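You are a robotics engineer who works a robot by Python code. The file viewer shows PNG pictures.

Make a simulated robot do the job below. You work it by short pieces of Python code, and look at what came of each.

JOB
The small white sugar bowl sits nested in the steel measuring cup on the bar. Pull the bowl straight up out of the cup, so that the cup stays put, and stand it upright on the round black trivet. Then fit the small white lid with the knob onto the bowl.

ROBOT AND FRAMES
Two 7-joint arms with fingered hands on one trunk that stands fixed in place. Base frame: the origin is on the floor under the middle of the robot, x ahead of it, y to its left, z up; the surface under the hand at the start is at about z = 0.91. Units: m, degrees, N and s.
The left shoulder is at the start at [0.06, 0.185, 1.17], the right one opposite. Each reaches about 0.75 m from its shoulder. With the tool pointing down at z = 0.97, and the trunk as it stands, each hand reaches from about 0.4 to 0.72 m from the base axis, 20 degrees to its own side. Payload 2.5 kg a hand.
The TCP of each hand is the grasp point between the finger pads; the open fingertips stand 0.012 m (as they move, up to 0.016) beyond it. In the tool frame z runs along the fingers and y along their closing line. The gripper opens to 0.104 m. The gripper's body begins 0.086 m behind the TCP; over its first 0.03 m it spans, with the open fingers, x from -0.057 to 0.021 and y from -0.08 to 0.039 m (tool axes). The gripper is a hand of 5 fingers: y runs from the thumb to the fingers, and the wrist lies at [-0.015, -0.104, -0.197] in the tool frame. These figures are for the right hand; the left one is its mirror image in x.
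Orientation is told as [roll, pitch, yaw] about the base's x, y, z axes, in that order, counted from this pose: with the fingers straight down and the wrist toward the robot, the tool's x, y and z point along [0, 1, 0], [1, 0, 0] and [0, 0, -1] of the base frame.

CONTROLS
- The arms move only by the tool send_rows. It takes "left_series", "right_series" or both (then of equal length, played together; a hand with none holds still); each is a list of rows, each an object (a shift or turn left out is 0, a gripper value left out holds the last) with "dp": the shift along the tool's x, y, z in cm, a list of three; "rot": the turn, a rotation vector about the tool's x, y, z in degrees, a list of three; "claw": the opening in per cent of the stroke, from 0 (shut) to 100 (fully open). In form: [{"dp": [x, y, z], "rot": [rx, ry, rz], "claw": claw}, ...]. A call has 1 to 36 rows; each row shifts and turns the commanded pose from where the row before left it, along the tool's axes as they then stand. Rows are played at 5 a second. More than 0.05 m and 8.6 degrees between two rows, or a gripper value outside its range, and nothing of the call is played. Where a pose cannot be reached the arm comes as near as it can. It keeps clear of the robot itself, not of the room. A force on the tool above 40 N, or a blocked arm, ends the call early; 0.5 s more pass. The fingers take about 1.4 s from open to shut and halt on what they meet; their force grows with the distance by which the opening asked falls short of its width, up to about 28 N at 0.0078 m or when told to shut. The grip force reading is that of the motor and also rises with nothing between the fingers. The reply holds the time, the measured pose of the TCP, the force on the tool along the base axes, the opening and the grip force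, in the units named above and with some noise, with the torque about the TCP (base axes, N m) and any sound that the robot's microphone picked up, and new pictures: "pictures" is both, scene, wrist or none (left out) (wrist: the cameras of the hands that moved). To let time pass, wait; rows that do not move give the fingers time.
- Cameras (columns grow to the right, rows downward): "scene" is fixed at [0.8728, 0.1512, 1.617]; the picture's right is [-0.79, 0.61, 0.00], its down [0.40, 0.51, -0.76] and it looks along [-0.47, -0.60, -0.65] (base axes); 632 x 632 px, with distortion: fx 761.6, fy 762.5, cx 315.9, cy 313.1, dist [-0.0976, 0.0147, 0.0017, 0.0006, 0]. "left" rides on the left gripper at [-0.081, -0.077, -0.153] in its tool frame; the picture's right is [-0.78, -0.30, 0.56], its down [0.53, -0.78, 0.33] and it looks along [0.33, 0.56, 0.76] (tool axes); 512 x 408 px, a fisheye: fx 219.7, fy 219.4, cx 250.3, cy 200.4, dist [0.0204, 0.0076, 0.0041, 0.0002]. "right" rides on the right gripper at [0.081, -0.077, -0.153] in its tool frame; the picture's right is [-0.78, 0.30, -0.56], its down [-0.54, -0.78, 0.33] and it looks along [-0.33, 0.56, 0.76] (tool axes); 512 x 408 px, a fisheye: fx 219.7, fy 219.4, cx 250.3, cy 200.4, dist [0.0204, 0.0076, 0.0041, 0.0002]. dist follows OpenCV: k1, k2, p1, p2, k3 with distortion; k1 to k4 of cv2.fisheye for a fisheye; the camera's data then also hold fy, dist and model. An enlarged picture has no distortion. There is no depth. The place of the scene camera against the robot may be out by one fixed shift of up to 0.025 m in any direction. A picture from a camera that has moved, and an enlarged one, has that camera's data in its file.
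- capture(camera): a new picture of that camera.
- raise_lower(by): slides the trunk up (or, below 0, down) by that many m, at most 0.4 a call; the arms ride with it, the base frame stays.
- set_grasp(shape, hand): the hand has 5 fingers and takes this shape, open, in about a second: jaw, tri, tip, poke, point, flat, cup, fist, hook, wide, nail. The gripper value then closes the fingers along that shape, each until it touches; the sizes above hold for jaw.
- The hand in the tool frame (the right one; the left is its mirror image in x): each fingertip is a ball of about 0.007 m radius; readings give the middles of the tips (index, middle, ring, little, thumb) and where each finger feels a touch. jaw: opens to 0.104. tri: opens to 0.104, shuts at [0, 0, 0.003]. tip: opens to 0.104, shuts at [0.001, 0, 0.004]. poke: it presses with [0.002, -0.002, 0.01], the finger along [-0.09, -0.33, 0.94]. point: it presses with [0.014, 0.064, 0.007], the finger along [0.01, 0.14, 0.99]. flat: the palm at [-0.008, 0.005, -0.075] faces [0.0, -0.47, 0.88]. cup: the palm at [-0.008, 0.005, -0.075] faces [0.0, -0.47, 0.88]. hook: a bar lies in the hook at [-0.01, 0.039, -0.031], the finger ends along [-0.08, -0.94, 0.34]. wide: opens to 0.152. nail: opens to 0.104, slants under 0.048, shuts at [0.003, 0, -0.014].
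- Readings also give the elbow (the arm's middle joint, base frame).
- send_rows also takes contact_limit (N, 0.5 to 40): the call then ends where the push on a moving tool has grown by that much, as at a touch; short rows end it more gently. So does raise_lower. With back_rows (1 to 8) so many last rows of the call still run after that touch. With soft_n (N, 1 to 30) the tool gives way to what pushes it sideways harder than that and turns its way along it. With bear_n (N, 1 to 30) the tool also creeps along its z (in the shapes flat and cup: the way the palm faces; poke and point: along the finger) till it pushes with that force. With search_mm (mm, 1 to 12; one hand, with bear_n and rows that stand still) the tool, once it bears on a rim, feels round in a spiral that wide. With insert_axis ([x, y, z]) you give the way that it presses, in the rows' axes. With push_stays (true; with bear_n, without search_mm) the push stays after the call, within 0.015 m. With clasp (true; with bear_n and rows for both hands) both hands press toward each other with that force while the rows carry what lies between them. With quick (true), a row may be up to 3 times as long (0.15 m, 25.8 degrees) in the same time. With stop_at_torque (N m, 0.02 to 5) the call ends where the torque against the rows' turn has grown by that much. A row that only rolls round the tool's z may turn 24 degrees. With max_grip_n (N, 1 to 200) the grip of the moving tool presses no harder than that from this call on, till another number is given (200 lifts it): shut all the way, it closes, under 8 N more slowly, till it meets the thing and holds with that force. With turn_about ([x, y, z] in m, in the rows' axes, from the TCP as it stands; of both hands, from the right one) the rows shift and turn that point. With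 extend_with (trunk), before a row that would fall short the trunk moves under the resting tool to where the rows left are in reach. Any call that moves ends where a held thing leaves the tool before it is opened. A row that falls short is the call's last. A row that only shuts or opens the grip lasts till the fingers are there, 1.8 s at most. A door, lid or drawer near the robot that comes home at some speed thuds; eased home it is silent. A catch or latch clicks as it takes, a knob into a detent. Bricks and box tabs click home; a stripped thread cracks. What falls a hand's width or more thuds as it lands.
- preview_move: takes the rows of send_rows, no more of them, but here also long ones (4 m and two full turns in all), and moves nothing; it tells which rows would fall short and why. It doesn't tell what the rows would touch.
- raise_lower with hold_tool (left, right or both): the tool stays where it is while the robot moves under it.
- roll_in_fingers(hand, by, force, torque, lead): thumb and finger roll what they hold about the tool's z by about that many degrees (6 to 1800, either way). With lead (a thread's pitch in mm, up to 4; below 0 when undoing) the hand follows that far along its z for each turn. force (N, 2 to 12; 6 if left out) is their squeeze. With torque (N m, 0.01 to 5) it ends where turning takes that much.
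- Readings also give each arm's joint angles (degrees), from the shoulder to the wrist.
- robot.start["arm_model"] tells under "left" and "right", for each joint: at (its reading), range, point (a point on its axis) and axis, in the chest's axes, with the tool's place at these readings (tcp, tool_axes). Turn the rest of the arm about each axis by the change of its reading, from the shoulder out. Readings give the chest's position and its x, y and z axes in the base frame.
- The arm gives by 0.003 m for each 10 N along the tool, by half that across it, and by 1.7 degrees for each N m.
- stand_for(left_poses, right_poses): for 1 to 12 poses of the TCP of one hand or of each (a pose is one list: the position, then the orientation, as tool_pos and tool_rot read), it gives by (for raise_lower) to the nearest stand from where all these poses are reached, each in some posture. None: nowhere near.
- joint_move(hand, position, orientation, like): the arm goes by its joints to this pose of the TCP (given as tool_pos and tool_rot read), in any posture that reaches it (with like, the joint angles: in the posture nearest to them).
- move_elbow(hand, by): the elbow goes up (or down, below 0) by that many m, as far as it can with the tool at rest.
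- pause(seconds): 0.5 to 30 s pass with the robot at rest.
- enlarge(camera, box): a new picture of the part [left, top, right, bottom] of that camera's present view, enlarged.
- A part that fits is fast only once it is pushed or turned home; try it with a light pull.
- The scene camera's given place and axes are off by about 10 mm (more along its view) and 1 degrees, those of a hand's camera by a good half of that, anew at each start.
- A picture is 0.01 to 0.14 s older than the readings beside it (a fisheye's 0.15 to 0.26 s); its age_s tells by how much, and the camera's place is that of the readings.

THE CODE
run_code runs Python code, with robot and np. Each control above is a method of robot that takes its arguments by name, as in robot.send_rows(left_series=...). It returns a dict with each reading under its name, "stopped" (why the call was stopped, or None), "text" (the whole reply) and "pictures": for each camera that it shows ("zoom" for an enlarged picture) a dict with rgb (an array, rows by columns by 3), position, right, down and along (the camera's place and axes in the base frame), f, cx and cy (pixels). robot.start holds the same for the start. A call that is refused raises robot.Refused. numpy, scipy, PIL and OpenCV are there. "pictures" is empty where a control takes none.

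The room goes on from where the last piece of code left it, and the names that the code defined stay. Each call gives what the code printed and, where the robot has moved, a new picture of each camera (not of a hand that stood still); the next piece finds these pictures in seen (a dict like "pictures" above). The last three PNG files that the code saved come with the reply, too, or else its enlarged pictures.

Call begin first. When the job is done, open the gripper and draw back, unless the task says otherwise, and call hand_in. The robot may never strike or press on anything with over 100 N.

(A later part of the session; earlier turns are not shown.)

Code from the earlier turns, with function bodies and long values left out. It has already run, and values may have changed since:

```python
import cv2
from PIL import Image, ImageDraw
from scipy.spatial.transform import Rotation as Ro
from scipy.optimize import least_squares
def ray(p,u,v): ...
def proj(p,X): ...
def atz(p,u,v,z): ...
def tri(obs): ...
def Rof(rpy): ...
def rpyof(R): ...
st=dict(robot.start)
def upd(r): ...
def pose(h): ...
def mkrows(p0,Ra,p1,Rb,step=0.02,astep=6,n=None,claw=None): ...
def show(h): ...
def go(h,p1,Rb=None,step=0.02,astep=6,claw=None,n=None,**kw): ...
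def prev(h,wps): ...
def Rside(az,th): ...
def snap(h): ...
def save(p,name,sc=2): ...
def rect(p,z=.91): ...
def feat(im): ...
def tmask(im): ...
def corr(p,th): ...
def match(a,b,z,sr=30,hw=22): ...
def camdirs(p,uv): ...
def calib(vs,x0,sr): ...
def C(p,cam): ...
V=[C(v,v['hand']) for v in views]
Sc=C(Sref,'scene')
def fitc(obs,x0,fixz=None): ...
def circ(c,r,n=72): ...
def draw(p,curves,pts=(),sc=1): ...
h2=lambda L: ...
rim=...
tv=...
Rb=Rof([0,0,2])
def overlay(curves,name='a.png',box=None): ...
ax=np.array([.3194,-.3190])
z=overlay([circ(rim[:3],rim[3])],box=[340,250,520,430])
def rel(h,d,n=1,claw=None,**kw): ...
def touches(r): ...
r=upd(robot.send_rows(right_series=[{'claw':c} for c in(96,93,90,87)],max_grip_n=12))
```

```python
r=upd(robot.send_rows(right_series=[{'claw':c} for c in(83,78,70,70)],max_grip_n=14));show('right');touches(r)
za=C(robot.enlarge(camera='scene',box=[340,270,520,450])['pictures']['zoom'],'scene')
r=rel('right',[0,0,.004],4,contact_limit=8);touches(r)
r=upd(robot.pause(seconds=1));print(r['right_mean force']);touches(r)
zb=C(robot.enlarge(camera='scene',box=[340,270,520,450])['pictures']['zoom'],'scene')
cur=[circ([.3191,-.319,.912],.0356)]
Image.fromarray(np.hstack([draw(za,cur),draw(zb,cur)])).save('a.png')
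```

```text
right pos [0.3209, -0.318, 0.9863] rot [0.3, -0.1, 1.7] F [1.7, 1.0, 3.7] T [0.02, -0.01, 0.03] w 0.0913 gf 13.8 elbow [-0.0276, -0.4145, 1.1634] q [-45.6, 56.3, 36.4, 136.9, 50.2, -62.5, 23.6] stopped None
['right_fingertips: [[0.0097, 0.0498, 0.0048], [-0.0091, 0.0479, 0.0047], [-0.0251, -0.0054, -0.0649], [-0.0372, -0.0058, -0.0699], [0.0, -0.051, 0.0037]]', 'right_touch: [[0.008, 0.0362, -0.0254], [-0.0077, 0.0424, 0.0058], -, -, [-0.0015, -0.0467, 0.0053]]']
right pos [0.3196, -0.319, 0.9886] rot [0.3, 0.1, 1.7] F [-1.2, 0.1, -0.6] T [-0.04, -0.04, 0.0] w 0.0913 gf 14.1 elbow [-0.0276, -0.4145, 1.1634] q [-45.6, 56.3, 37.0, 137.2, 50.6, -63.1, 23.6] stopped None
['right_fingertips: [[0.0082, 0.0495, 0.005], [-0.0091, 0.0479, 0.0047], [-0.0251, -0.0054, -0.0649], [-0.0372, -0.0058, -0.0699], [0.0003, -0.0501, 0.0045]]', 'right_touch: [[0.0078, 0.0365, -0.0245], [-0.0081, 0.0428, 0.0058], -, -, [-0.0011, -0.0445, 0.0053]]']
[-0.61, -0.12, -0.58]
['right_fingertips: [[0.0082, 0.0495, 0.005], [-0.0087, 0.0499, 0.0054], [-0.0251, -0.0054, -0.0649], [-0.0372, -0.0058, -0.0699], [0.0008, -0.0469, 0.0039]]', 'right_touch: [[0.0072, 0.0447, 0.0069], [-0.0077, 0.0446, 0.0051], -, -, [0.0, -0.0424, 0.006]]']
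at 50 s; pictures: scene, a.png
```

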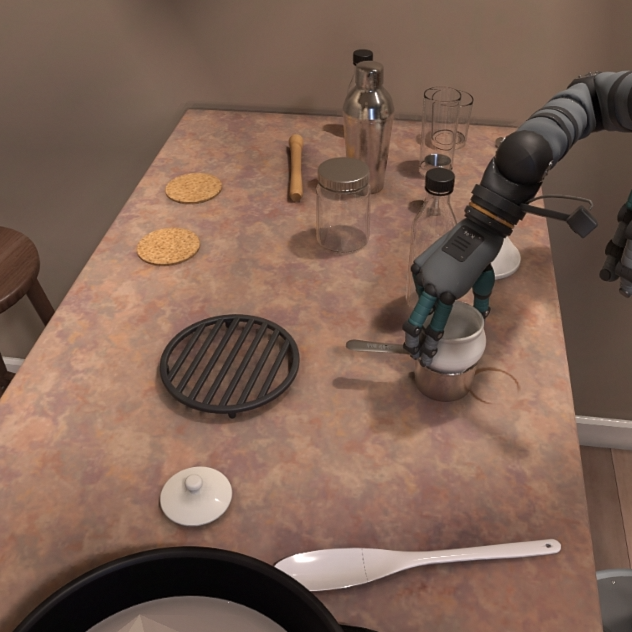

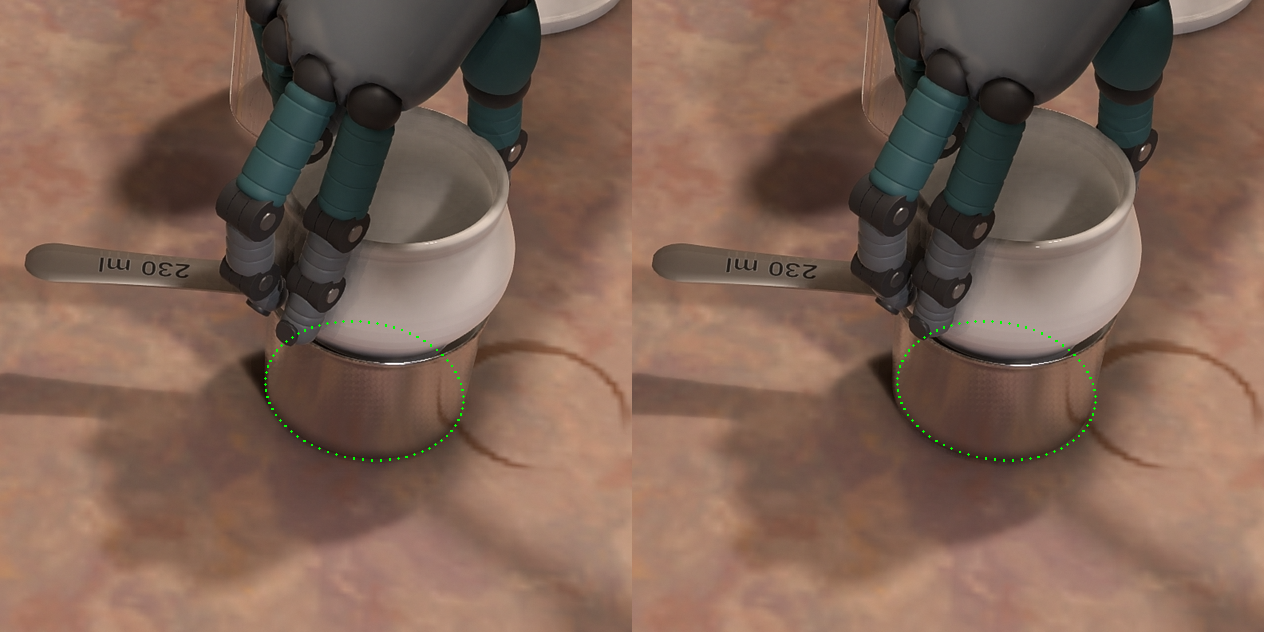

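```python
r=rel('right',[0,0,.005],5,contact_limit=8);touches(r)
r=upd(robot.pause(seconds=1));print(r['right_mean force']);touches(r)
zc=C(robot.enlarge(camera='scene',box=[340,270,520,450])['pictures']['zoom'],'scene')
Image.fromarray(np.hstack([draw(zb,cur),draw(zc,cur)])).save('a.png')
```

```text
right pos [0.3192, -0.318, 0.9938] rot [0.3, -0.1, 1.7] F [0.0, 0.5, -2.2] T [0.03, -0.04, -0.01] w 0.0888 gf 13.8 elbow [-0.0248, -0.4174, 1.1623] q [-45.6, 56.5, 38.0, 137.6, 51.4, -63.8, 23.6] stopped None
['right_fingertips: [[0.008, 0.0489, 0.005], [-0.0087, 0.0499, 0.0054], [-0.0251, -0.0054, -0.0649], [-0.0372, -0.0058, -0.0699], [-0.0006, -0.0478, 0.0027]]', 'right_touch: [[0.0064, 0.0455, 0.0053], [-0.0078, 0.0444, 0.0061], -, -, [-0.0012, -0.0416, 0.0043]]']
[-0.11, 0.16, -2.22]
['right_fingertips: [[0.008, 0.0489, 0.005], [-0.0087, 0.0499, 0.0054], [-0.0251, -0.0054, -0.0649], [-0.0372, -0.0058, -0.0699], [-0.0006, -0.0478, 0.0027]]', 'right_touch: [[0.0073, 0.0452, 0.0068], [-0.0084, 0.0453, 0.0065], -, -, [-0.0004, -0.0419, 0.0052]]']
at 52 s; pictures: scene, right, a.png
```

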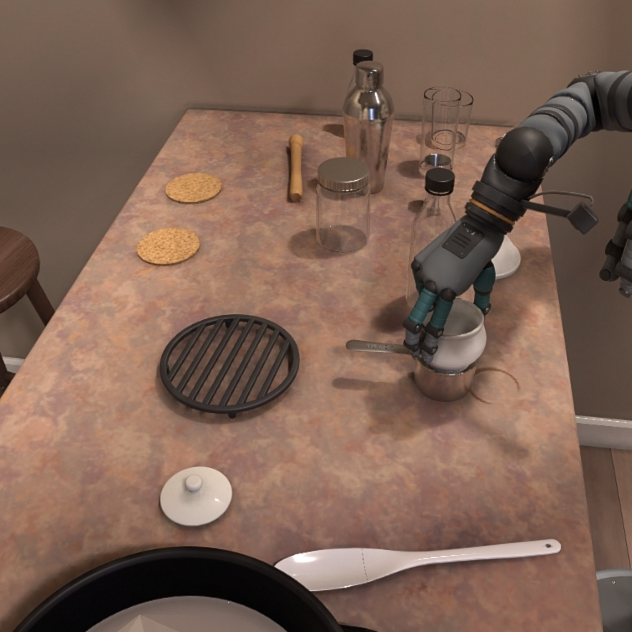

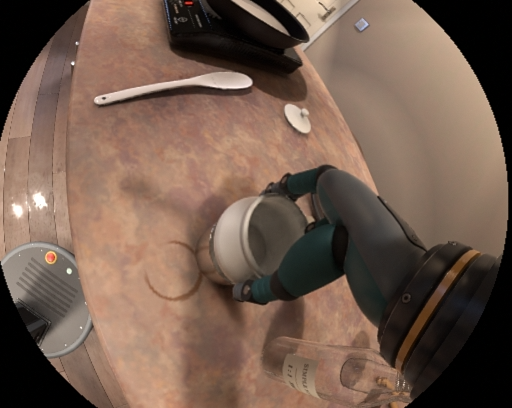

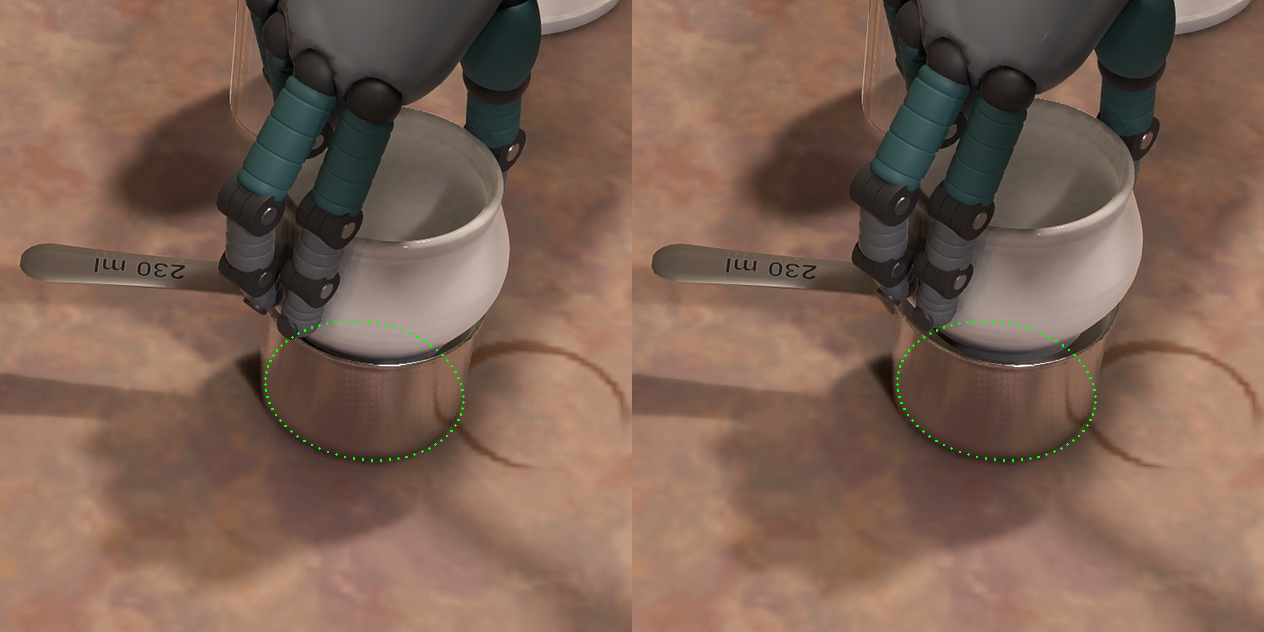

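```python
r=rel('right',[0,0,.02],8);touches(r)
r=rel('right',[0,0,.04],8);touches(r)
r=upd(robot.pause(seconds=1));print(r['right_mean force']);touches(r)
zc=C(robot.enlarge(camera='scene',box=[340,230,540,430])['pictures']['zoom'],'scene')
draw(zc,cur).save('a.png')
```

```text
right pos [0.319, -0.3189, 1.0151] rot [0.3, -0.1, 1.7] F [0.0, 0.4, -1.6] T [0.03, 0.02, -0.05] w 0.0892 gf 13.9 elbow [-0.0246, -0.4196, 1.1662] q [-44.9, 57.4, 42.8, 139.1, 55.7, -67.8, 23.6] stopped None
['right_fingertips: [[0.008, 0.0489, 0.005], [-0.0087, 0.0499, 0.0054], [-0.0251, -0.0054, -0.0649], [-0.0372, -0.0058, -0.0699], [0.0013, -0.0471, 0.0047]]', 'right_touch: [[0.0077, 0.0457, 0.0055], [-0.0082, 0.0449, 0.0063], -, -, [-0.0002, -0.0411, 0.0048]]']
right pos [0.3191, -0.3175, 1.0547] rot [0.3, 0.0, 1.7] F [0.9, -0.2, -2.4] T [0.03, -0.03, 0.0] w 0.0892 gf 14.0 elbow [-0.0103, -0.4268, 1.1711] q [-42.1, 60.1, 50.8, 140.9, 63.9, -75.4, 24.7] stopped None
['right_fingertips: [[0.0092, 0.0489, 0.0049], [-0.0087, 0.0499, 0.0054], [-0.0251, -0.0054, -0.0649], [-0.0372, -0.0058, -0.0699], [0.0004, -0.0455, 0.004]]', 'right_touch: [[0.0084, 0.0443, 0.0063], [-0.0079, 0.045, 0.0062], -, -, [-0.0001, -0.0411, 0.0055]]']
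[0.1, 0.05, -2.27]
['right_fingertips: [[0.0092, 0.0489, 0.0049], [-0.0087, 0.0499, 0.0054], [-0.0251, -0.0054, -0.0649], [-0.0372, -0.0058, -0.0699], [0.0004, -0.0455, 0.004]]', 'right_touch: [[0.0081, 0.0453, 0.0057], [-0.0088, 0.045, 0.0057], -, -, [-0.0007, -0.0406, 0.0053]]']
at 57 s; pictures: scene, right, a.png
```

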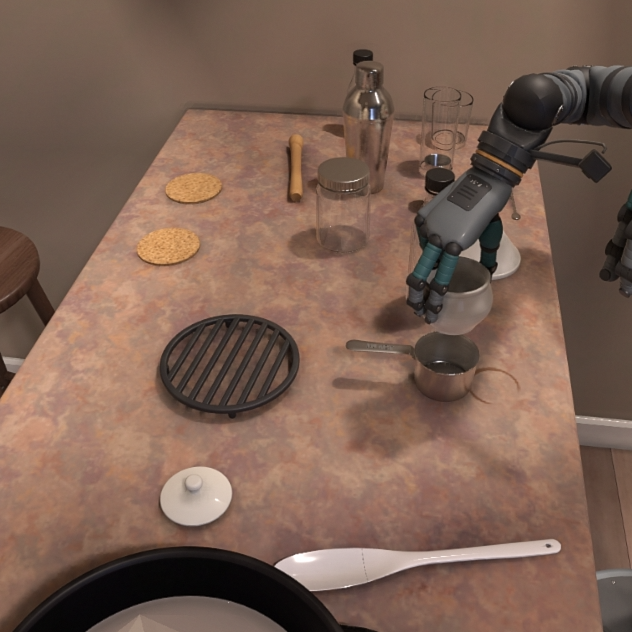

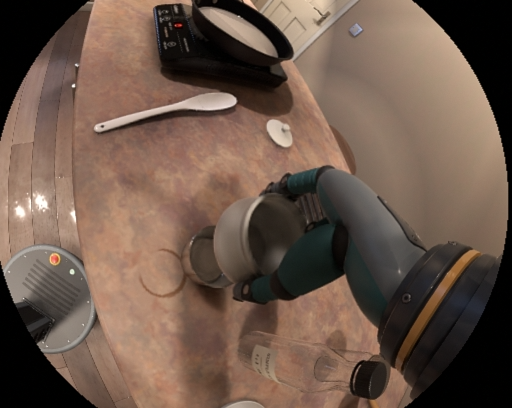

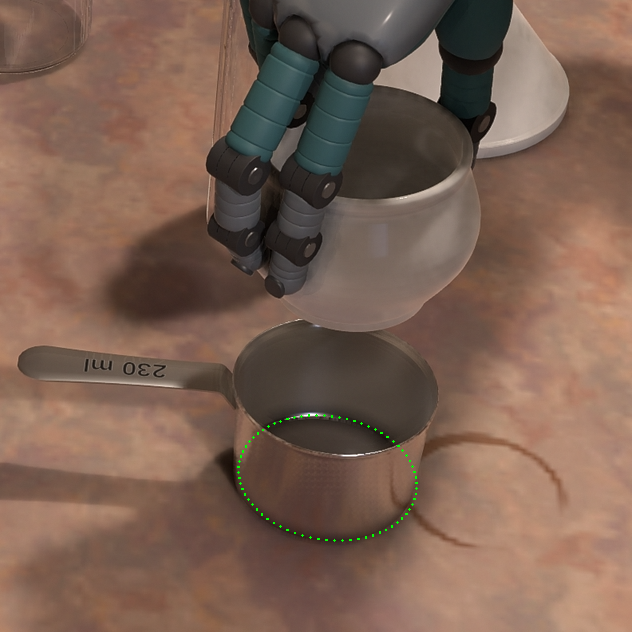

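```python
p,R=pose('right')
for z in (1.010,1.014,1.018,1.022): fitc([(zc,[(318,322),(345,330),(370,331),(395,326),(415,315),(424,302)])],[.32,-.32,z,.03],z)
print('rim');
for z in (1.075,1.08): fitc([(zc,[(390,86),(440,103),(470,135),(472,165),(440,195),(390,207),(350,208)])],[.32,-.32,z,.04],z)
bt=np.array([.226,-.45,1.117])
def segd(a,b,x):
    t=np.clip((x-a)@(b-a)/((b-a)@(b-a)),0,1);return np.linalg.norm(a+t*(b-a)-x)
def clear():
    p,R=pose('right');w=p+R@[-.015,-.104,-.197];e=np.array(st['right_elbow']);sh=np.array(st['chest position'])+[.057,-.1825,0]
    d=[segd(sh,e,bt),segd(e,w,bt),segd(w,p,bt)];print('  bottle clearance (axis)',np.round(d,3));return min(d)
clear()
for wp,yaw in(([.35,-.33,1.09],0),([.40,-.36,1.10],-8),([.45,-.41,1.10],-16)):
    go('right',wp,Rof([0,0,yaw]),step=.012,astep=3)
    if clear()<.095 or st['stopped']: break
```

```text
[ 0.3159 -0.3221  1.01    0.0272] [-0.   0.1 -0.  -0.1  0.1 -0.   0. ]
[ 0.3196 -0.3189  1.014   0.027 ] [-0.   0.1 -0.  -0.1  0.1 -0.   0. ]
[ 0.3233 -0.3158  1.018   0.0268] [-0.   0.1 -0.  -0.1  0.1 -0.   0. ]
[ 0.327  -0.3126  1.022   0.0266] [-0.   0.1 -0.  -0.1  0.1 -0.   0. ]
rim
[ 0.3165 -0.3253  1.075   0.0384] [-0.7  0.7  0.3  0.2 -0.6 -0.8  1.   0. ]
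[ 0.3216 -0.3208  1.08    0.0381] [-0.7  0.7  0.3  0.2 -0.6 -0.8  1.   0. ]
  bottle clearance (axis) [0.243 0.16  0.135]
right pos [0.3499, -0.3302, 1.0902] rot [0.3, -0.2, 0.3] F [0.3, 0.6, -1.8] T [0.01, 0.0, -0.02] w 0.0892 gf 13.9 elbow [0.0276, -0.4428, 1.2019] q [-36.7, 70.1, 51.5, 134.1, 69.6, -77.3, 28.2] stopped None
  bottle clearance (axis) [0.216 0.165 0.149]
right pos [0.3998, -0.3613, 1.0983] rot [-0.3, -0.1, -8.2] F [-0.1, -0.2, -2.2] T [0.05, 0.0, -0.04] w 0.0892 gf 13.8 elbow [0.0629, -0.4557, 1.2469] q [-34.7, 82.9, 44.9, 122.2, 68.0, -71.4, 37.3] stopped None
  bottle clearance (axis) [0.209 0.167 0.17 ]
right pos [0.4481, -0.4098, 1.1003] rot [0.0, 0.0, -16.0] F [0.3, -0.6, -1.6] T [0.04, 0.0, 0.01] w 0.0852 gf 14.0 elbow [0.0944, -0.4544, 1.2896] q [-36.7, 94.5, 40.1, 105.7, 71.4, -62.3, 39.7] stopped None
  bottle clearance (axis) [0.217 0.178 0.194]
at 63 s; pictures: scene, right
```

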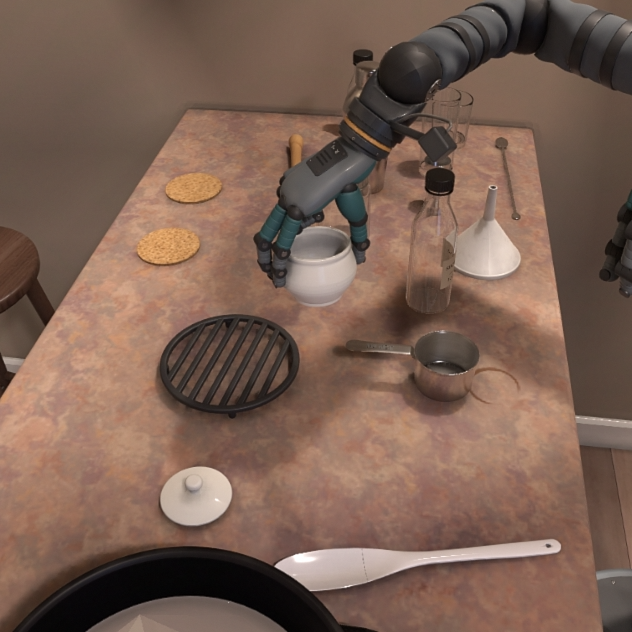

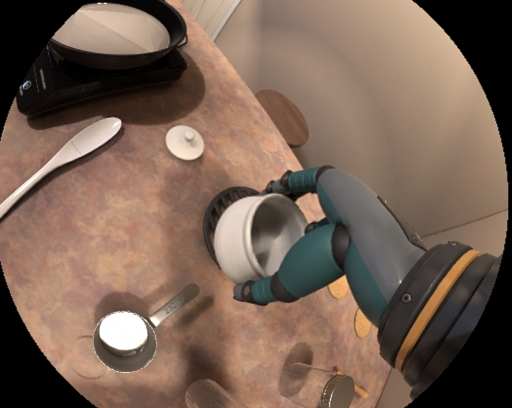

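```python
r=upd(robot.pause(seconds=.5));touches(r)
Rt=Rof([0,0,-28]);T=np.array([.5225,-.5022])
go('right',[*T,1.06],Rt,step=.012,astep=3);clear()
r=go('right',[*T,1.0],Rt,step=.01);clear();touches(r)
r=upd(robot.pause(seconds=1));print(r['right_mean force']);touches(r);show('right')
p,R=pose('right');cb=p+R@[0,.0015,0]
z=overlay([circ(tv[:3],tv[3]),circ(cb+[0,0,.026],.0385),circ(cb-[0,0,.041],.027)],box=[140,240,320,420])
```

```text
['right_fingertips: [[0.0094, 0.0495, 0.0038], [-0.0087, 0.0499, 0.0054], [-0.0251, -0.0054, -0.0649], [-0.0372, -0.0058, -0.0699], [-0.0002, -0.0457, 0.0034]]', 'right_touch: [[0.0078, 0.0444, 0.006], [-0.0078, 0.0454, 0.0072], -, -, [-0.0009, -0.0401, 0.005]]']
right pos [0.5236, -0.4996, 1.058] rot [0.0, 0.0, -27.8] F [-0.2, -0.3, -1.8] T [0.01, 0.01, 0.02] w 0.0848 gf 14.0 elbow [0.1769, -0.4226, 1.3236] q [-56.2, 116.1, 34.6, 69.5, 91.2, -40.2, 35.3] stopped None
  bottle clearance (axis) [0.214 0.186 0.24 ]
right pos [0.5238, -0.5045, 1.0007] rot [-0.1, 0.1, -28.0] F [0.5, 0.5, -2.4] T [0.01, 0.02, 0.01] w 0.0842 gf 13.8 elbow [0.1972, -0.4119, 1.3169] q [-63.8, 120.9, 26.0, 66.1, 97.6, -27.1, 37.3] stopped None
  bottle clearance (axis) [0.206 0.164 0.216]
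['right_fingertips: [[0.0094, 0.0495, 0.0038], [-0.0087, 0.0499, 0.0054], [-0.0251, -0.0054, -0.0649], [-0.0372, -0.0058, -0.0699], [0.0005, -0.0457, 0.0025]]', 'right_touch: [[0.0087, 0.0452, 0.0059], [-0.0084, 0.0444, 0.0063], -, -, [0.0, -0.041, 0.0047]]']
[0.14, 0.13, -2.19]
['right_fingertips: [[0.0094, 0.0495, 0.0038], [-0.0087, 0.0499, 0.0054], [-0.0251, -0.0054, -0.0649], [-0.0372, -0.0058, -0.0699], [0.0005, -0.0457, 0.0025]]', 'right_touch: [[0.0075, 0.0452, 0.0058], [-0.0083, 0.0449, 0.005], -, -, [-0.0002, -0.0412, 0.0046]]']
right pos [0.5235, -0.5046, 1.0007] rot [-0.1, 0.1, -27.9] F [0.6, -0.8, -2.7] T [0.02, 0.01, 0.01] w 0.0839 gf 13.5 elbow [0.1972, -0.4119, 1.3169] q [-63.7, 120.8, 26.0, 66.1, 97.6, -27.1, 37.3] stopped None
at 70 s; pictures: scene, right, a.png, b.png
```

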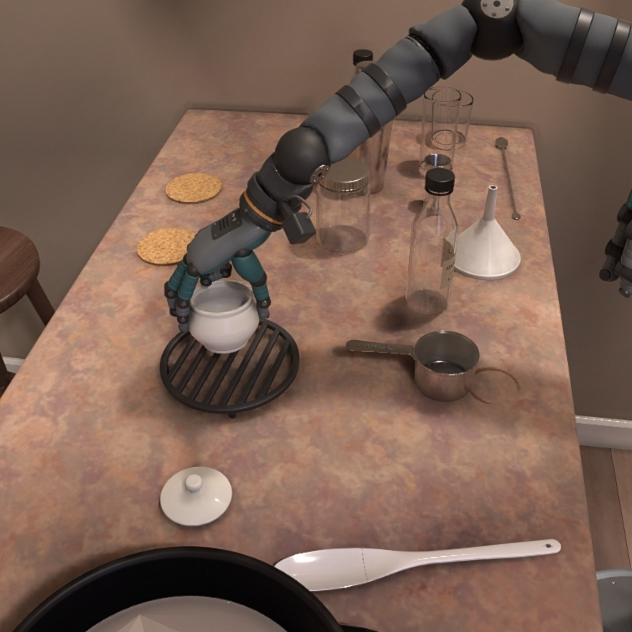

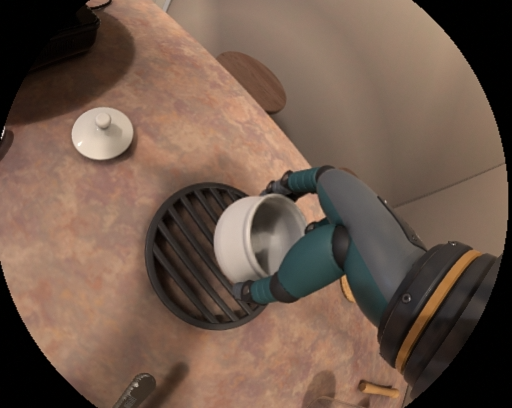

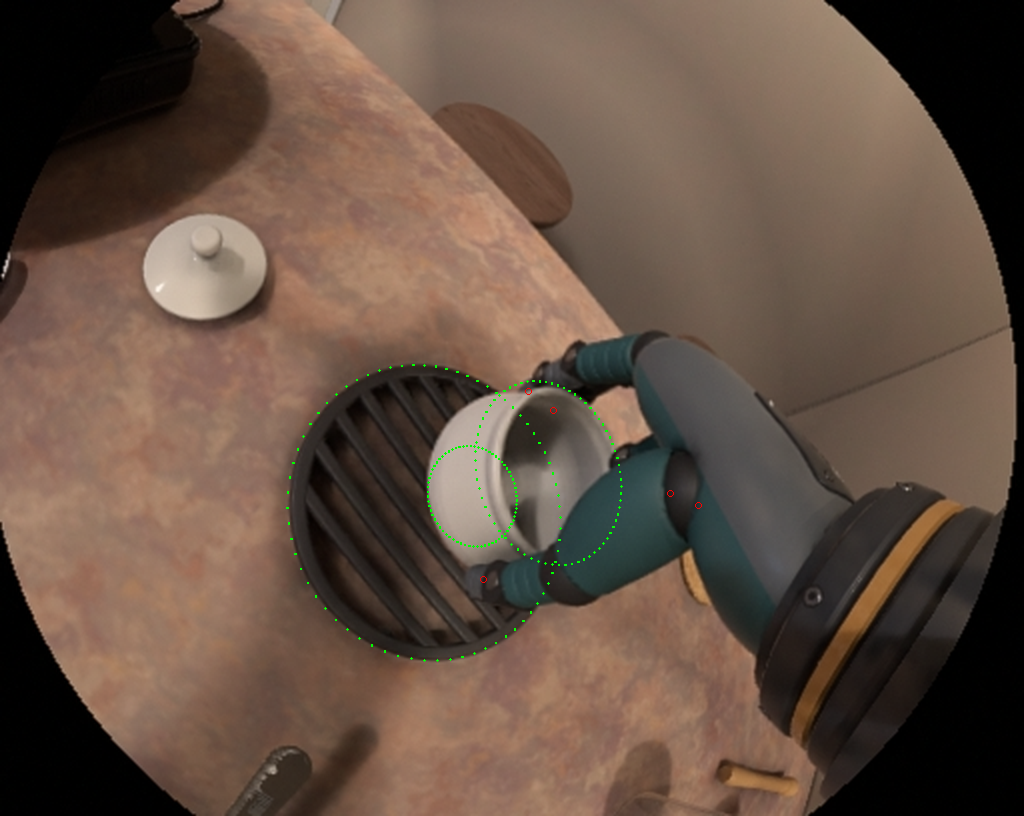

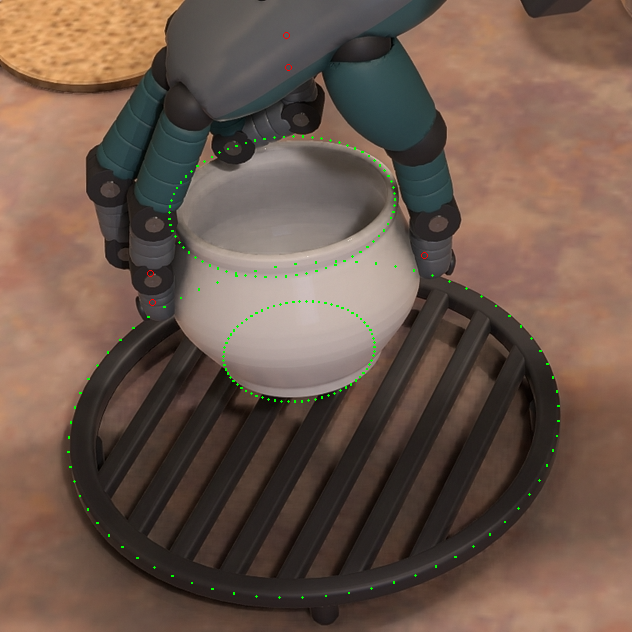

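```python
zs_=z;zr=C(robot.enlarge(camera='right',box=[200,170,340,310])['pictures']['zoom'],'right')
Image.fromarray(np.hstack([zs_['rgb'][60:420,120:480].repeat(2,0).repeat(2,1),cv2.resize(zr['rgb'],(720,720),interpolation=cv2.INTER_CUBIC)])).save('a.png');print(zr['rgb'].shape)
```

```text
(512, 512, 3)
at 70 s; pictures: a.png
```

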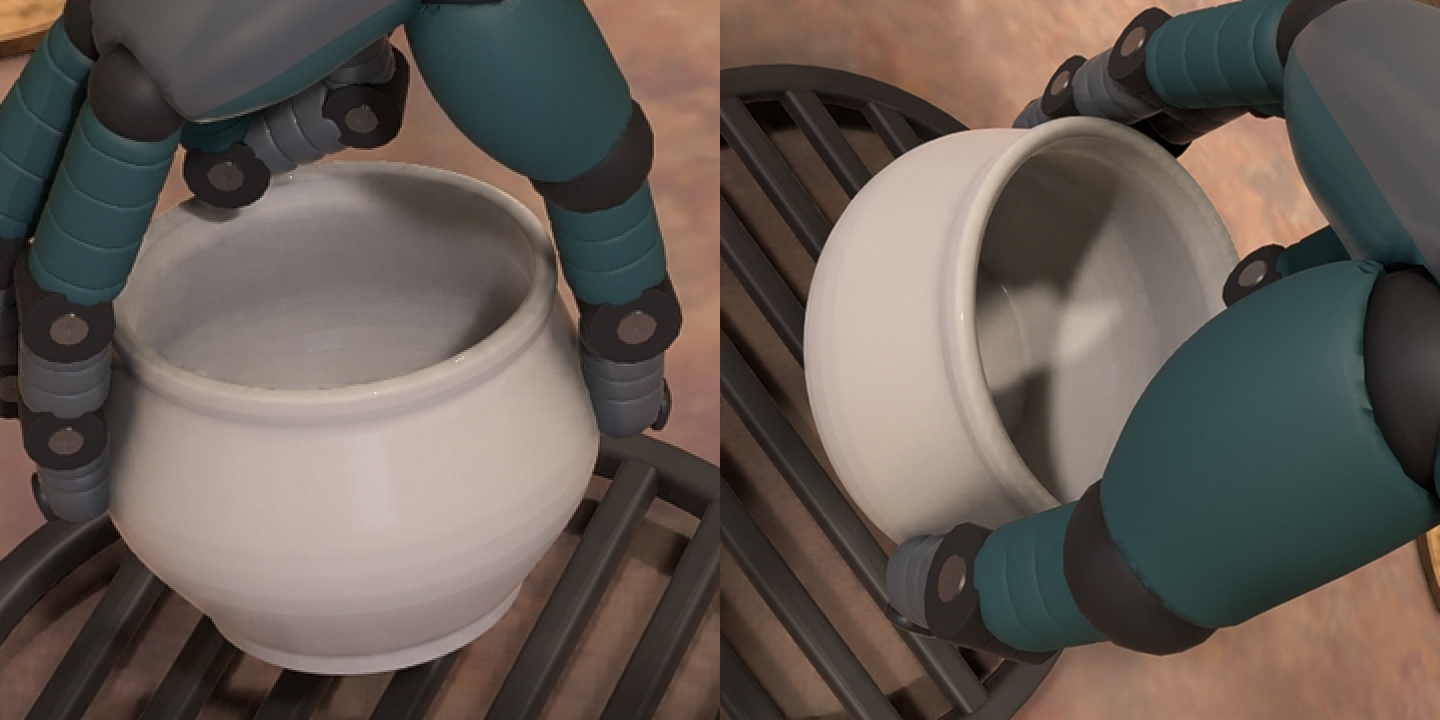

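```python
def ringd(p,pts,c,n,r):
    # distance of each ray to a 3D circle
    a=np.cross(n,[1,0,0]);a/=np.linalg.norm(a);b=np.cross(n,a);t=np.linspace(0,2*np.pi,720)
    Q=c+r*(np.outer(np.cos(t),a)+np.outer(np.sin(t),b));out=[]
    for u,v in pts:
        o,d=ray(p,u,v);D=np.linalg.norm(np.cross(Q-o,d),axis=1).min()
        X=o+d*((c-o)@n)/(d@n);out.append(D*np.sign(np.linalg.norm(X-c)-r))
    return np.array(out)
A=lambda L:[(120+(u-.5)/2,60+(v-.5)/2) for u,v in L];B=lambda L:[((u-720+.5)*512/720-.5,(v+.5)*512/720-.5) for u,v in L]
so=A([(360,161),(450,171),(520,203),(556,260),(145,232)]);si=A([(300,391),(200,377),(400,377),(490,335),(537,265),(138,325)])
wo=B([(1080,117),(1150,137),(1200,190),(1235,258)]);wi=B([(976,310),(990,195),(1020,155),(1000,425),(1055,500)])
ft=A([(215,625),(270,662),(350,674),(430,663),(490,630),(521,585)])
def f(x):
    n=np.array([x[3],x[4],1]);n/=np.linalg.norm(n);c=x[:3]
    return 1000*np.r_[ringd(zs_,so,c,n,x[5])-x[6],ringd(zs_,si,c,n,x[5])+x[6],ringd(zr,wo,c,n,x[5])-x[6],ringd(zr,wi,c,n,x[5])+x[6],ringd(zs_,ft,c-n*x[7],n,.027)]
o=least_squares(f,[.523,-.504,1.026,0,0,.036,.002,.066],x_scale=[.001]*3+[.02]*2+[.001]*3,diff_step=None);print(o.x,o.fun.round(1))
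nb=np.array([o.x[3],o.x[4],1]);nb/=np.linalg.norm(nb);cb=o.x[:3].copy();Hb=o.x[7];print(np.degrees(np.arccos(nb[2])),cb-nb*Hb, pose('right')[1].T@nb)
```

```text
[ 0.522  -0.5091  1.0248 -0.0482 -0.102   0.0368  0.0022  0.0646] [-0.5 -0.3 -0.2  0.1 -1.   0.8  0.8  0.8  0.6  1.1 -0.7 -0.5  1.   0.9
  0.8 -1.6 -0.3  0.1 -0.8 -0.5  0.7 -0.4 -0.5  0.2  0.3  0.9]
6.434214363778255 [ 0.5251 -0.5025  0.9606] [-0.1137  0.0034 -0.9935]
at 70 s; pictures: none, as the robot has not moved
```

```python
p,R=pose('right');foot_t=R.T@(cb-nb*Hb-p)
ax_=np.cross(nb,[0,0,1]);Rl=Ro.from_rotvec(ax_/np.linalg.norm(ax_)*np.arccos(nb[2])).as_matrix()@R
pt=np.array([*T,.945])-Rl@foot_t;print(pt,rpyof(Rl))
go('right',pt,Rl,step=.005,astep=2,contact_limit=4)
r=upd(robot.pause(seconds=.6));print(r['right_mean force'])
r=rel('right',[0,0,-.021],14,contact_limit=3);touches(r)
r=upd(robot.pause(seconds=1));print(r['right_mean force']);touches(r);show('right')
z=overlay([circ(tv[:3],tv[3]),circ([*T,.9955],.0385),circ([*T,.931],.027)],box=[140,260,320,440])
```

```text
[ 0.5228 -0.5002  0.9852] [ -6.5275  -0.1934 -27.8948]
right pos [0.5222, -0.5006, 0.9865] rot [-6.5, -0.1, -28.3] F [-0.8, 0.1, -1.9] T [0.01, -0.02, 0.03] w 0.0838 gf 14.1 elbow [0.2181, -0.3967, 1.3222] q [-64.0, 126.8, 19.3, 68.8, 86.2, -26.2, 52.9] stopped None
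[-0.19, -0.22, -2.02]
right pos [0.5217, -0.4991, 0.9688] rot [-6.5, -0.1, -28.3] F [1.0, 1.0, 0.9] T [0.06, 0.03, 0.01] w 0.0857 gf 13.5 elbow [0.2522, -0.3605, 1.3365] q [-64.9, 139.0, -0.3, 67.1, 107.7, -12.1, 50.2] stopped stopped in row 14 (right hand): the force on the tool changed by as much as was asked; the commanded pose now lies on the row's line, as far along as the tool got
['right_fingertips: [[0.0094, 0.0495, 0.0038], [-0.0089, 0.0494, 0.0056], [-0.0251, -0.0054, -0.0649], [-0.0372, -0.0058, -0.0699], [0.0003, -0.0459, 0.0037]]', 'right_touch: [[0.0079, 0.044, 0.0054], [-0.0083, 0.045, 0.0066], -, -, [0.0, -0.041, 0.0047]]', "stopped in row 14 (right hand): the force on the tool changed by as much as was asked; the commanded pose now lies on the row's line, as far along as the tool got"]
[0.25, -0.25, -0.06]
['right_fingertips: [[0.0094, 0.0495, 0.0038], [-0.0088, 0.0489, 0.0049], [-0.0251, -0.0054, -0.0649], [-0.0372, -0.0058, -0.0699], [0.0003, -0.0459, 0.0037]]', 'right_touch: [[0.0076, 0.0444, 0.0059], [-0.008, 0.0452, 0.0061], -, -, [0.0001, -0.0407, 0.0054]]']
right pos [0.5217, -0.4992, 0.9687] rot [-6.5, -0.1, -28.3] F [0.5, -0.8, -1.0] T [0.01, 0.02, -0.04] w 0.0857 gf 13.7 elbow [0.2522, -0.3605, 1.3365] q [-64.8, 139.0, -0.3, 67.1, 107.6, -12.1, 50.2] stopped None
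at 76 s; pictures: scene, right, a.png, b.png
```

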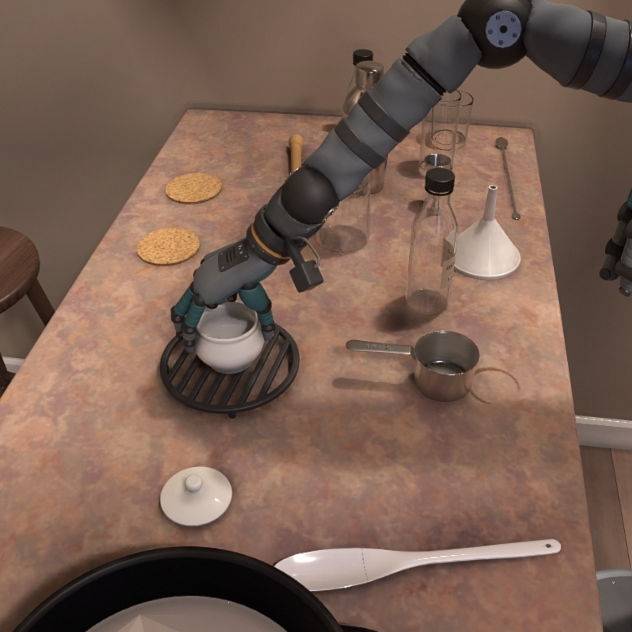

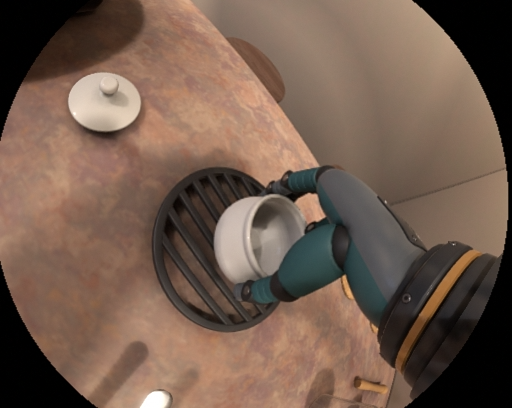

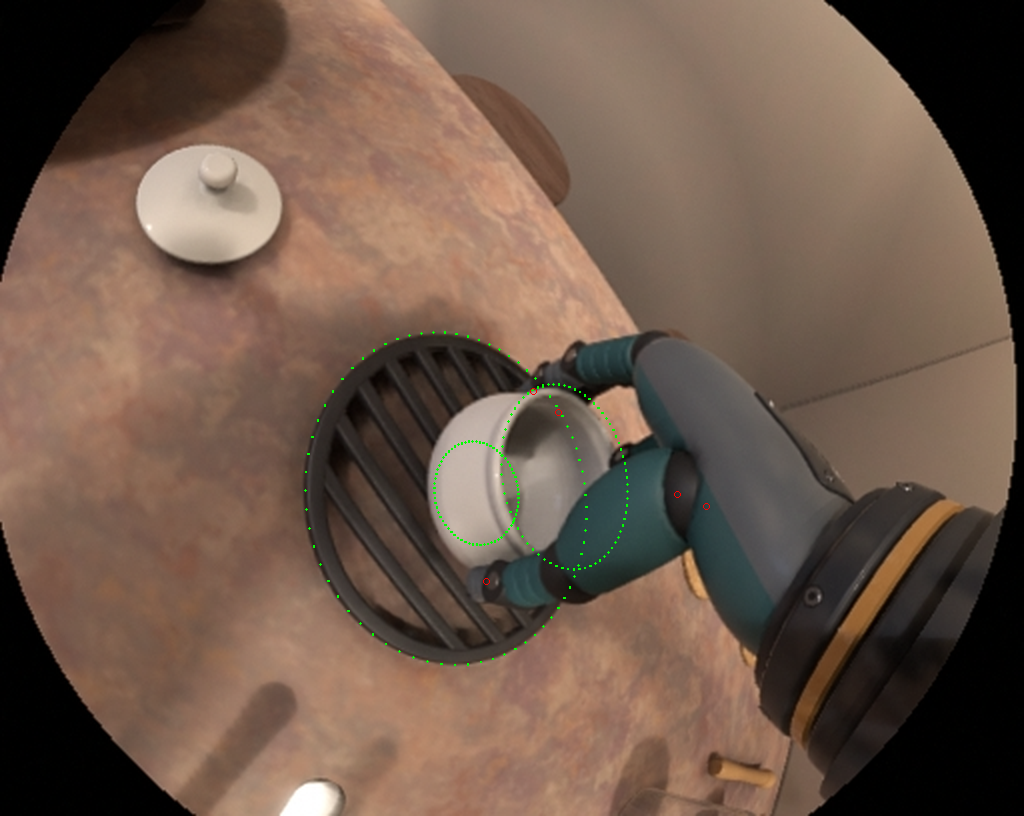

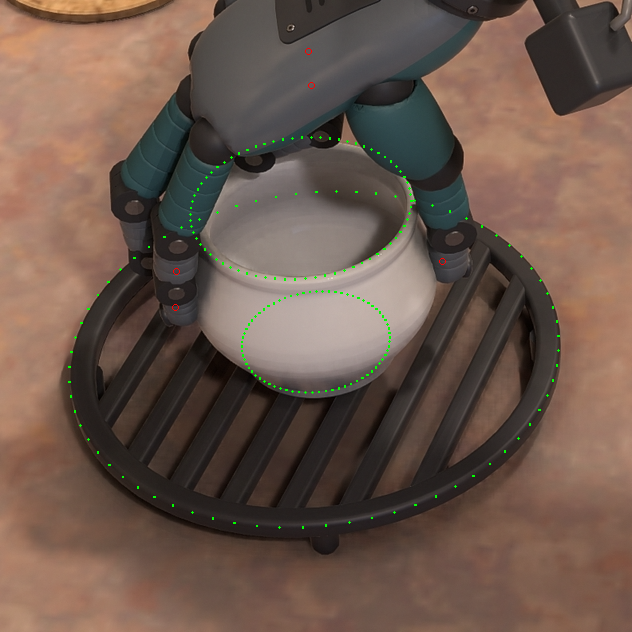

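```python
r=upd(robot.send_rows(right_series=[{'claw':c} for c in(78,82,85,88,91,94,97,100)]));show('right');touches(r)
r=upd(robot.pause(seconds=.5));touches(r)
r=rel('right',[0,0,.05],10,contact_limit=4);touches(r)
p,R=pose('right')
go('right',[.53,-.47,1.10],Rof([0,0,-28]),step=.015,astep=3);v=snap('right')
z=overlay([circ(tv[:3],tv[3]),circ([*T,.9935],.0385)],box=[155,265,305,415])
```

```text
right pos [0.5227, -0.4988, 0.9681] rot [-6.5, -0.1, -28.3] F [-0.4, 1.0, 0.5] T [-0.01, -0.02, -0.02] w 0.1001 gf 0.0 elbow [0.2522, -0.3605, 1.3365] q [-65.1, 139.1, -0.5, 67.0, 107.5, -11.8, 50.5] stopped None
['right_fingertips: [[0.0087, 0.0596, 0.0031], [-0.0087, 0.0586, 0.0042], [-0.025, -0.0072, -0.0548], [-0.0361, -0.0076, -0.062], [0.0002, -0.0589, 0.0012]]']
['right_fingertips: [[0.0087, 0.0596, 0.0031], [-0.0087, 0.0586, 0.0042], [-0.025, -0.0072, -0.0548], [-0.0361, -0.0076, -0.062], [0.0002, -0.0589, 0.0012]]']
right pos [0.5219, -0.4995, 1.0186] rot [-6.5, -0.1, -28.3] F [0.7, 0.3, -0.1] T [0.0, 0.01, -0.02] w 0.1001 gf 0.0 elbow [0.2304, -0.3721, 1.3676] q [-54.6, 136.0, 0.9, 70.9, 107.5, -19.4, 44.4] stopped None
['right_fingertips: [[0.0087, 0.0596, 0.0031], [-0.0087, 0.0586, 0.0042], [-0.025, -0.0072, -0.0548], [-0.0361, -0.0076, -0.062], [0.0002, -0.0589, 0.0012]]']
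right pos [0.53, -0.4716, 1.0999] rot [-0.2, 0.1, -27.8] F [0.2, 0.0, 0.1] T [0.0, 0.02, 0.01] w 0.1001 gf 0.0 elbow [0.1902, -0.3849, 1.3969] q [-40.5, 131.8, 6.5, 74.5, 111.9, -31.5, 36.2] stopped None
at 90 s; pictures: scene, right, a.png, b.png
```

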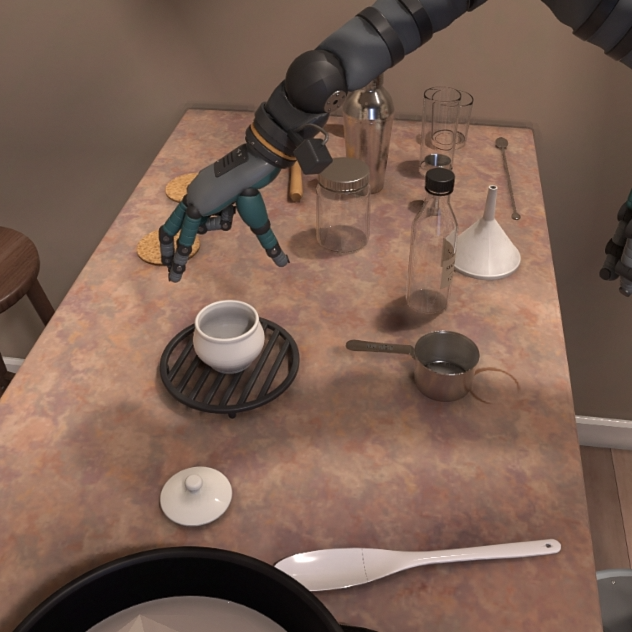

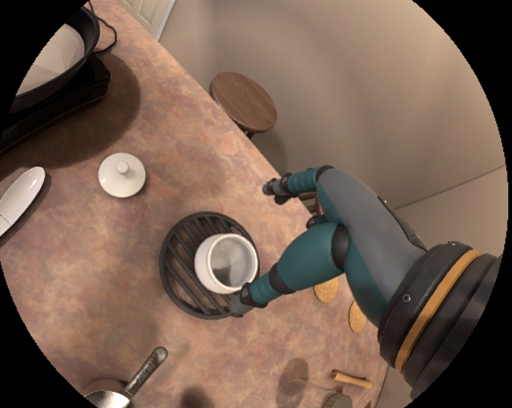

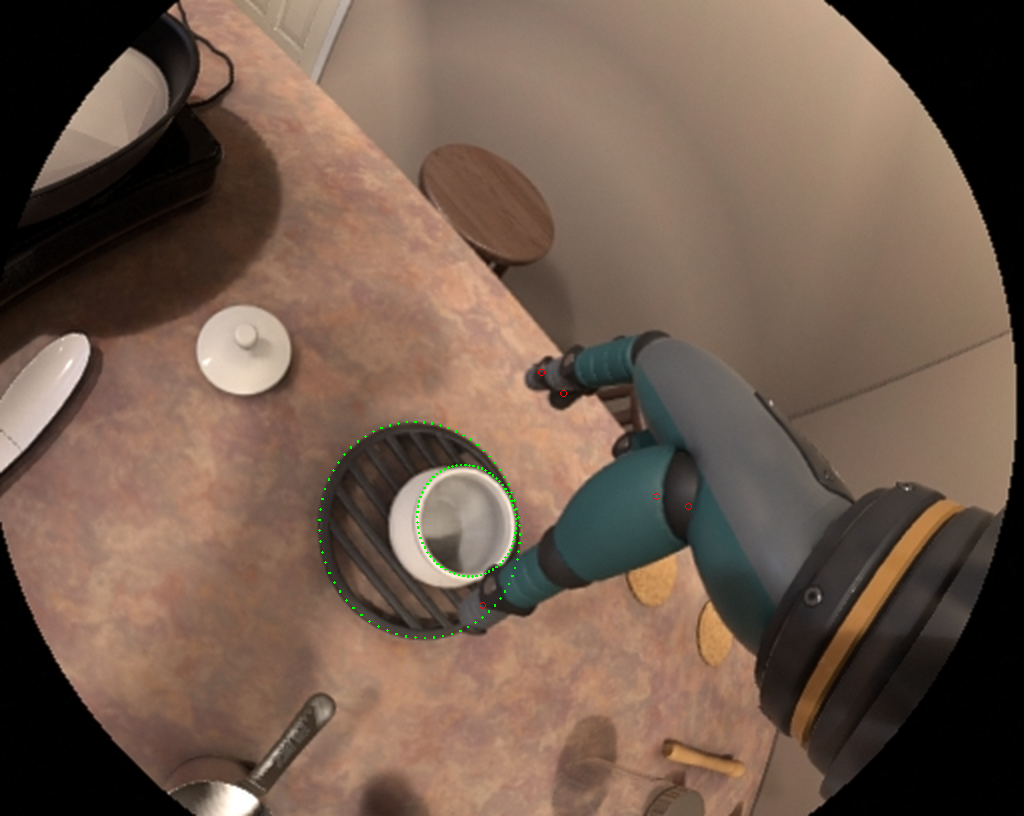

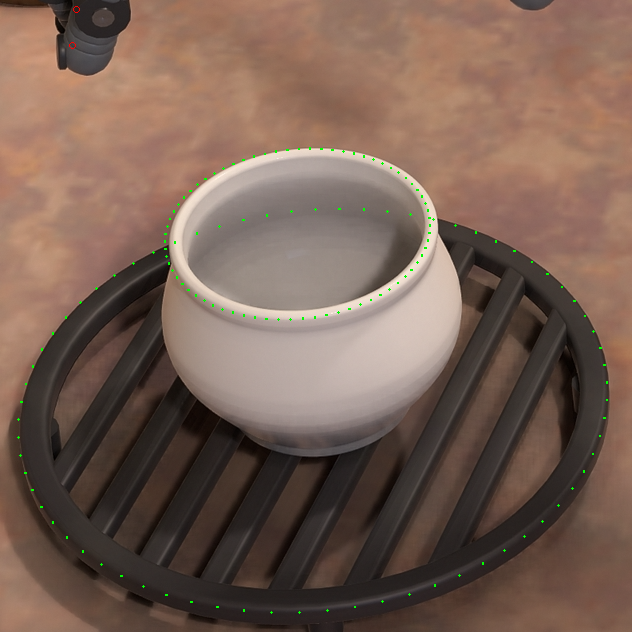

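```python
zbowl=z
Vb=C(v,'right')
brim=fitc([(zbowl,[(169,250),(200,183),(315,148),(400,172),(437,222),(410,280),(290,321),(200,299)]),(Vb,h2([(417,518),(462,465),(516,525),(468,577)]))],[.522,-.502,.993,.0385])
pan=fitc([(Sc,[(200,547),(100,570),(20,625),(290,577),(340,627)]),(V[8],h2([(178,85),(265,30),(427,125),(320,192)])),(V[2],h2([(212,105),(290,53),(432,145),(335,202)]))],[.8,-.15,1.02,.14])
K=np.array([.6617,-.3488]);print('pan gap',np.linalg.norm(pan[:2]-K)-pan[3])
for yaw in(-10,-20,-30):
    for pit in (0,-6):
        print(yaw,pit,robot.stand_for(right_poses=[[*K,.941,0,pit,yaw],[*K,1.03,0,pit,yaw],[*T,1.02,0,pit,yaw]])['text'])
```

```text
[ 0.5218 -0.5018  0.9932  0.0389] [-0.6  0.4  0.2 -0.4  0.8  0.8 -0.   0.2 -0.8  0.2  0.1 -0.8]
[ 0.8166 -0.1073  1.0168  0.1568] [ 2.1 -3.7 -4.   1.1 -0.5 -4.2  5.3 -2.8  6.7 -7.8  3.7 -0.   3.9]
pan gap 0.13015277271205875
-10 0 by: None
-10 -6 by: None
-20 0 by: None
-20 -6 by: -0.1
-30 0 by: None
-30 -6 by: -0.1
at 90 s; pictures: scene
```

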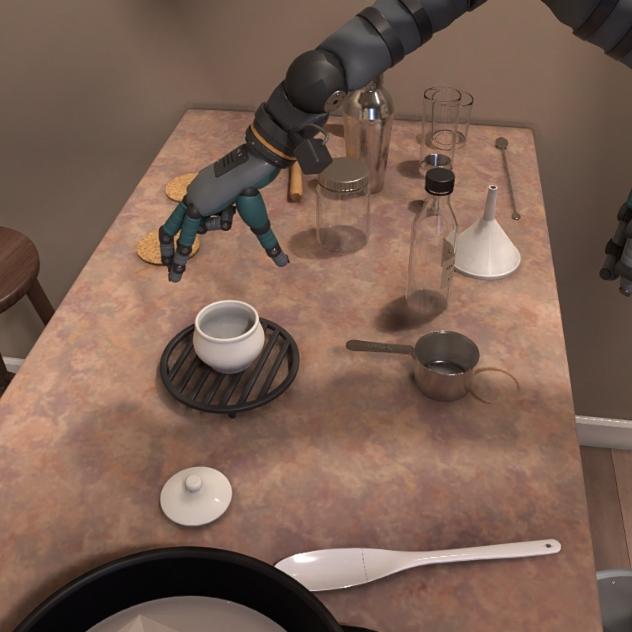

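```python
go('right',[.58,-.40,1.10],Rof([0,0,-22]),step=.015,astep=3)
upd(robot.raise_lower(by=-0.10,hold_tool='right'));show('right');print(st['chest position']);clear()
for yaw in(-12,-22,-30):
  for pit in(0,-2,-4,-6):
    R=Rof([0,pit,yaw]);print(yaw,pit,end=' ')
    p0,Ra=pose('right');rows=mkrows(p0,Ra,[*K,.99],R,n=1)+mkrows(np.array([*K,.99]),R,[*K,.94],R,n=1)
    print(robot.preview_move(right_series=rows)['text'].split('\n')[0][:230])
```

```text
right pos [0.5802, -0.3976, 1.1] rot [0.0, 0.3, -21.7] F [0.3, 0.3, 1.1] T [0.03, -0.01, 0.01] w 0.1001 gf 0.0 elbow [0.2308, -0.3605, 1.3845] q [-50.8, 138.7, 19.5, 69.5, 111.5, -34.6, 37.5] stopped None
right pos [0.5797, -0.3987, 1.0999] rot [0.0, 0.3, -21.9] F [0.4, 0.2, -1.1] T [0.01, 0.01, -0.02] w 0.1001 gf 0.1 elbow [0.2186, -0.353, 1.3146] q [-43.0, 139.9, 24.8, 62.0, 117.9, -49.6, 27.5] stopped None
[0.0052, -0.0033, 1.1732]
  bottle clearance (axis) [0.217 0.218 0.315]
-12 0 right hand would fall short: row 1, 2 (row 1: joint 1, 2 at its end (1 is at the shoulder); short by 0.037 m and 2.0 degrees; another posture of the arm reaches the last pose; with extend_with the robot looks for a place from whic
-12 -2 right hand would fall short: row 1, 2 (row 1: joint 1, 2 at its end (1 is at the shoulder); short by 0.03 m and 2.0 degrees; another posture of the arm reaches the last pose; with extend_with the robot looks for a place from which
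-12 -4 right hand would fall short: row 1, 2 (row 1: joint 1, 2 at its end (1 is at the shoulder); short by 0.022 m and 2.0 degrees; another posture of the arm reaches the last pose; with extend_with the robot looks for a place from whic
-12 -6 right hand would fall short: row 1, 2 (row 1: joint 1, 2 at its end (1 is at the shoulder); short by 0.013 m and 1.0 degrees; another posture of the arm reaches the last pose; with extend_with the robot looks for a place from whic
-22 0 right hand would fall short: row 1, 2 (row 1: joint 1, 2 at its end (1 is at the shoulder); short by 0.038 m and 0.0 degrees; another posture of the arm reaches the last pose; with extend_with the robot looks for a place from whic
-22 -2 right hand would fall short: row 1, 2 (row 1: joint 1, 2 at its end (1 is at the shoulder); short by 0.033 m and 0.0 degrees; another posture of the arm reaches the last pose; with extend_with the robot looks for a place from whic
-22 -4 right hand would fall short: row 1, 2 (row 1: joint 1, 2 at its end (1 is at the shoulder); short by 0.025 m and 1.0 degrees; another posture of the arm reaches the last pose; with extend_with the robot looks for a place from whic
-22 -6 right hand would fall short: row 1, 2 (row 1: joint 1, 2 at its end (1 is at the shoulder); short by 0.019 m and 1.0 degrees; another posture of the arm reaches the last pose; with extend_with the robot looks for a place from whic
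-30 0 right hand would fall short: row 1, 2 (row 1: joint 1, 2 at its end (1 is at the shoulder); short by 0.045 m and 2.0 degrees; another posture of the arm reaches the last pose; with extend_with the robot looks for a place from whic
-30 -2 right hand would fall short: row 1, 2 (row 1: joint 1, 2 at its end (1 is at the shoulder); short by 0.038 m and 2.0 degrees; another posture of the arm reaches the last pose; with extend_with the robot looks for a place from whic
-30 -4 right hand would fall short: row 1, 2 (row 1: joint 1, 2 at its end (1 is at the shoulder); short by 0.033 m and 2.0 degrees; another posture of the arm reaches the last pose; with extend_with the robot looks for a place from whic
-30 -6 right hand would fall short: row 1, 2 (row 1: joint 1, 2 at its end (1 is at the shoulder); short by 0.026 m and 2.0 degrees; another posture of the arm reaches the last pose; with extend_with the robot looks for a place from whic
at 93 s; pictures: scene, right, left
```

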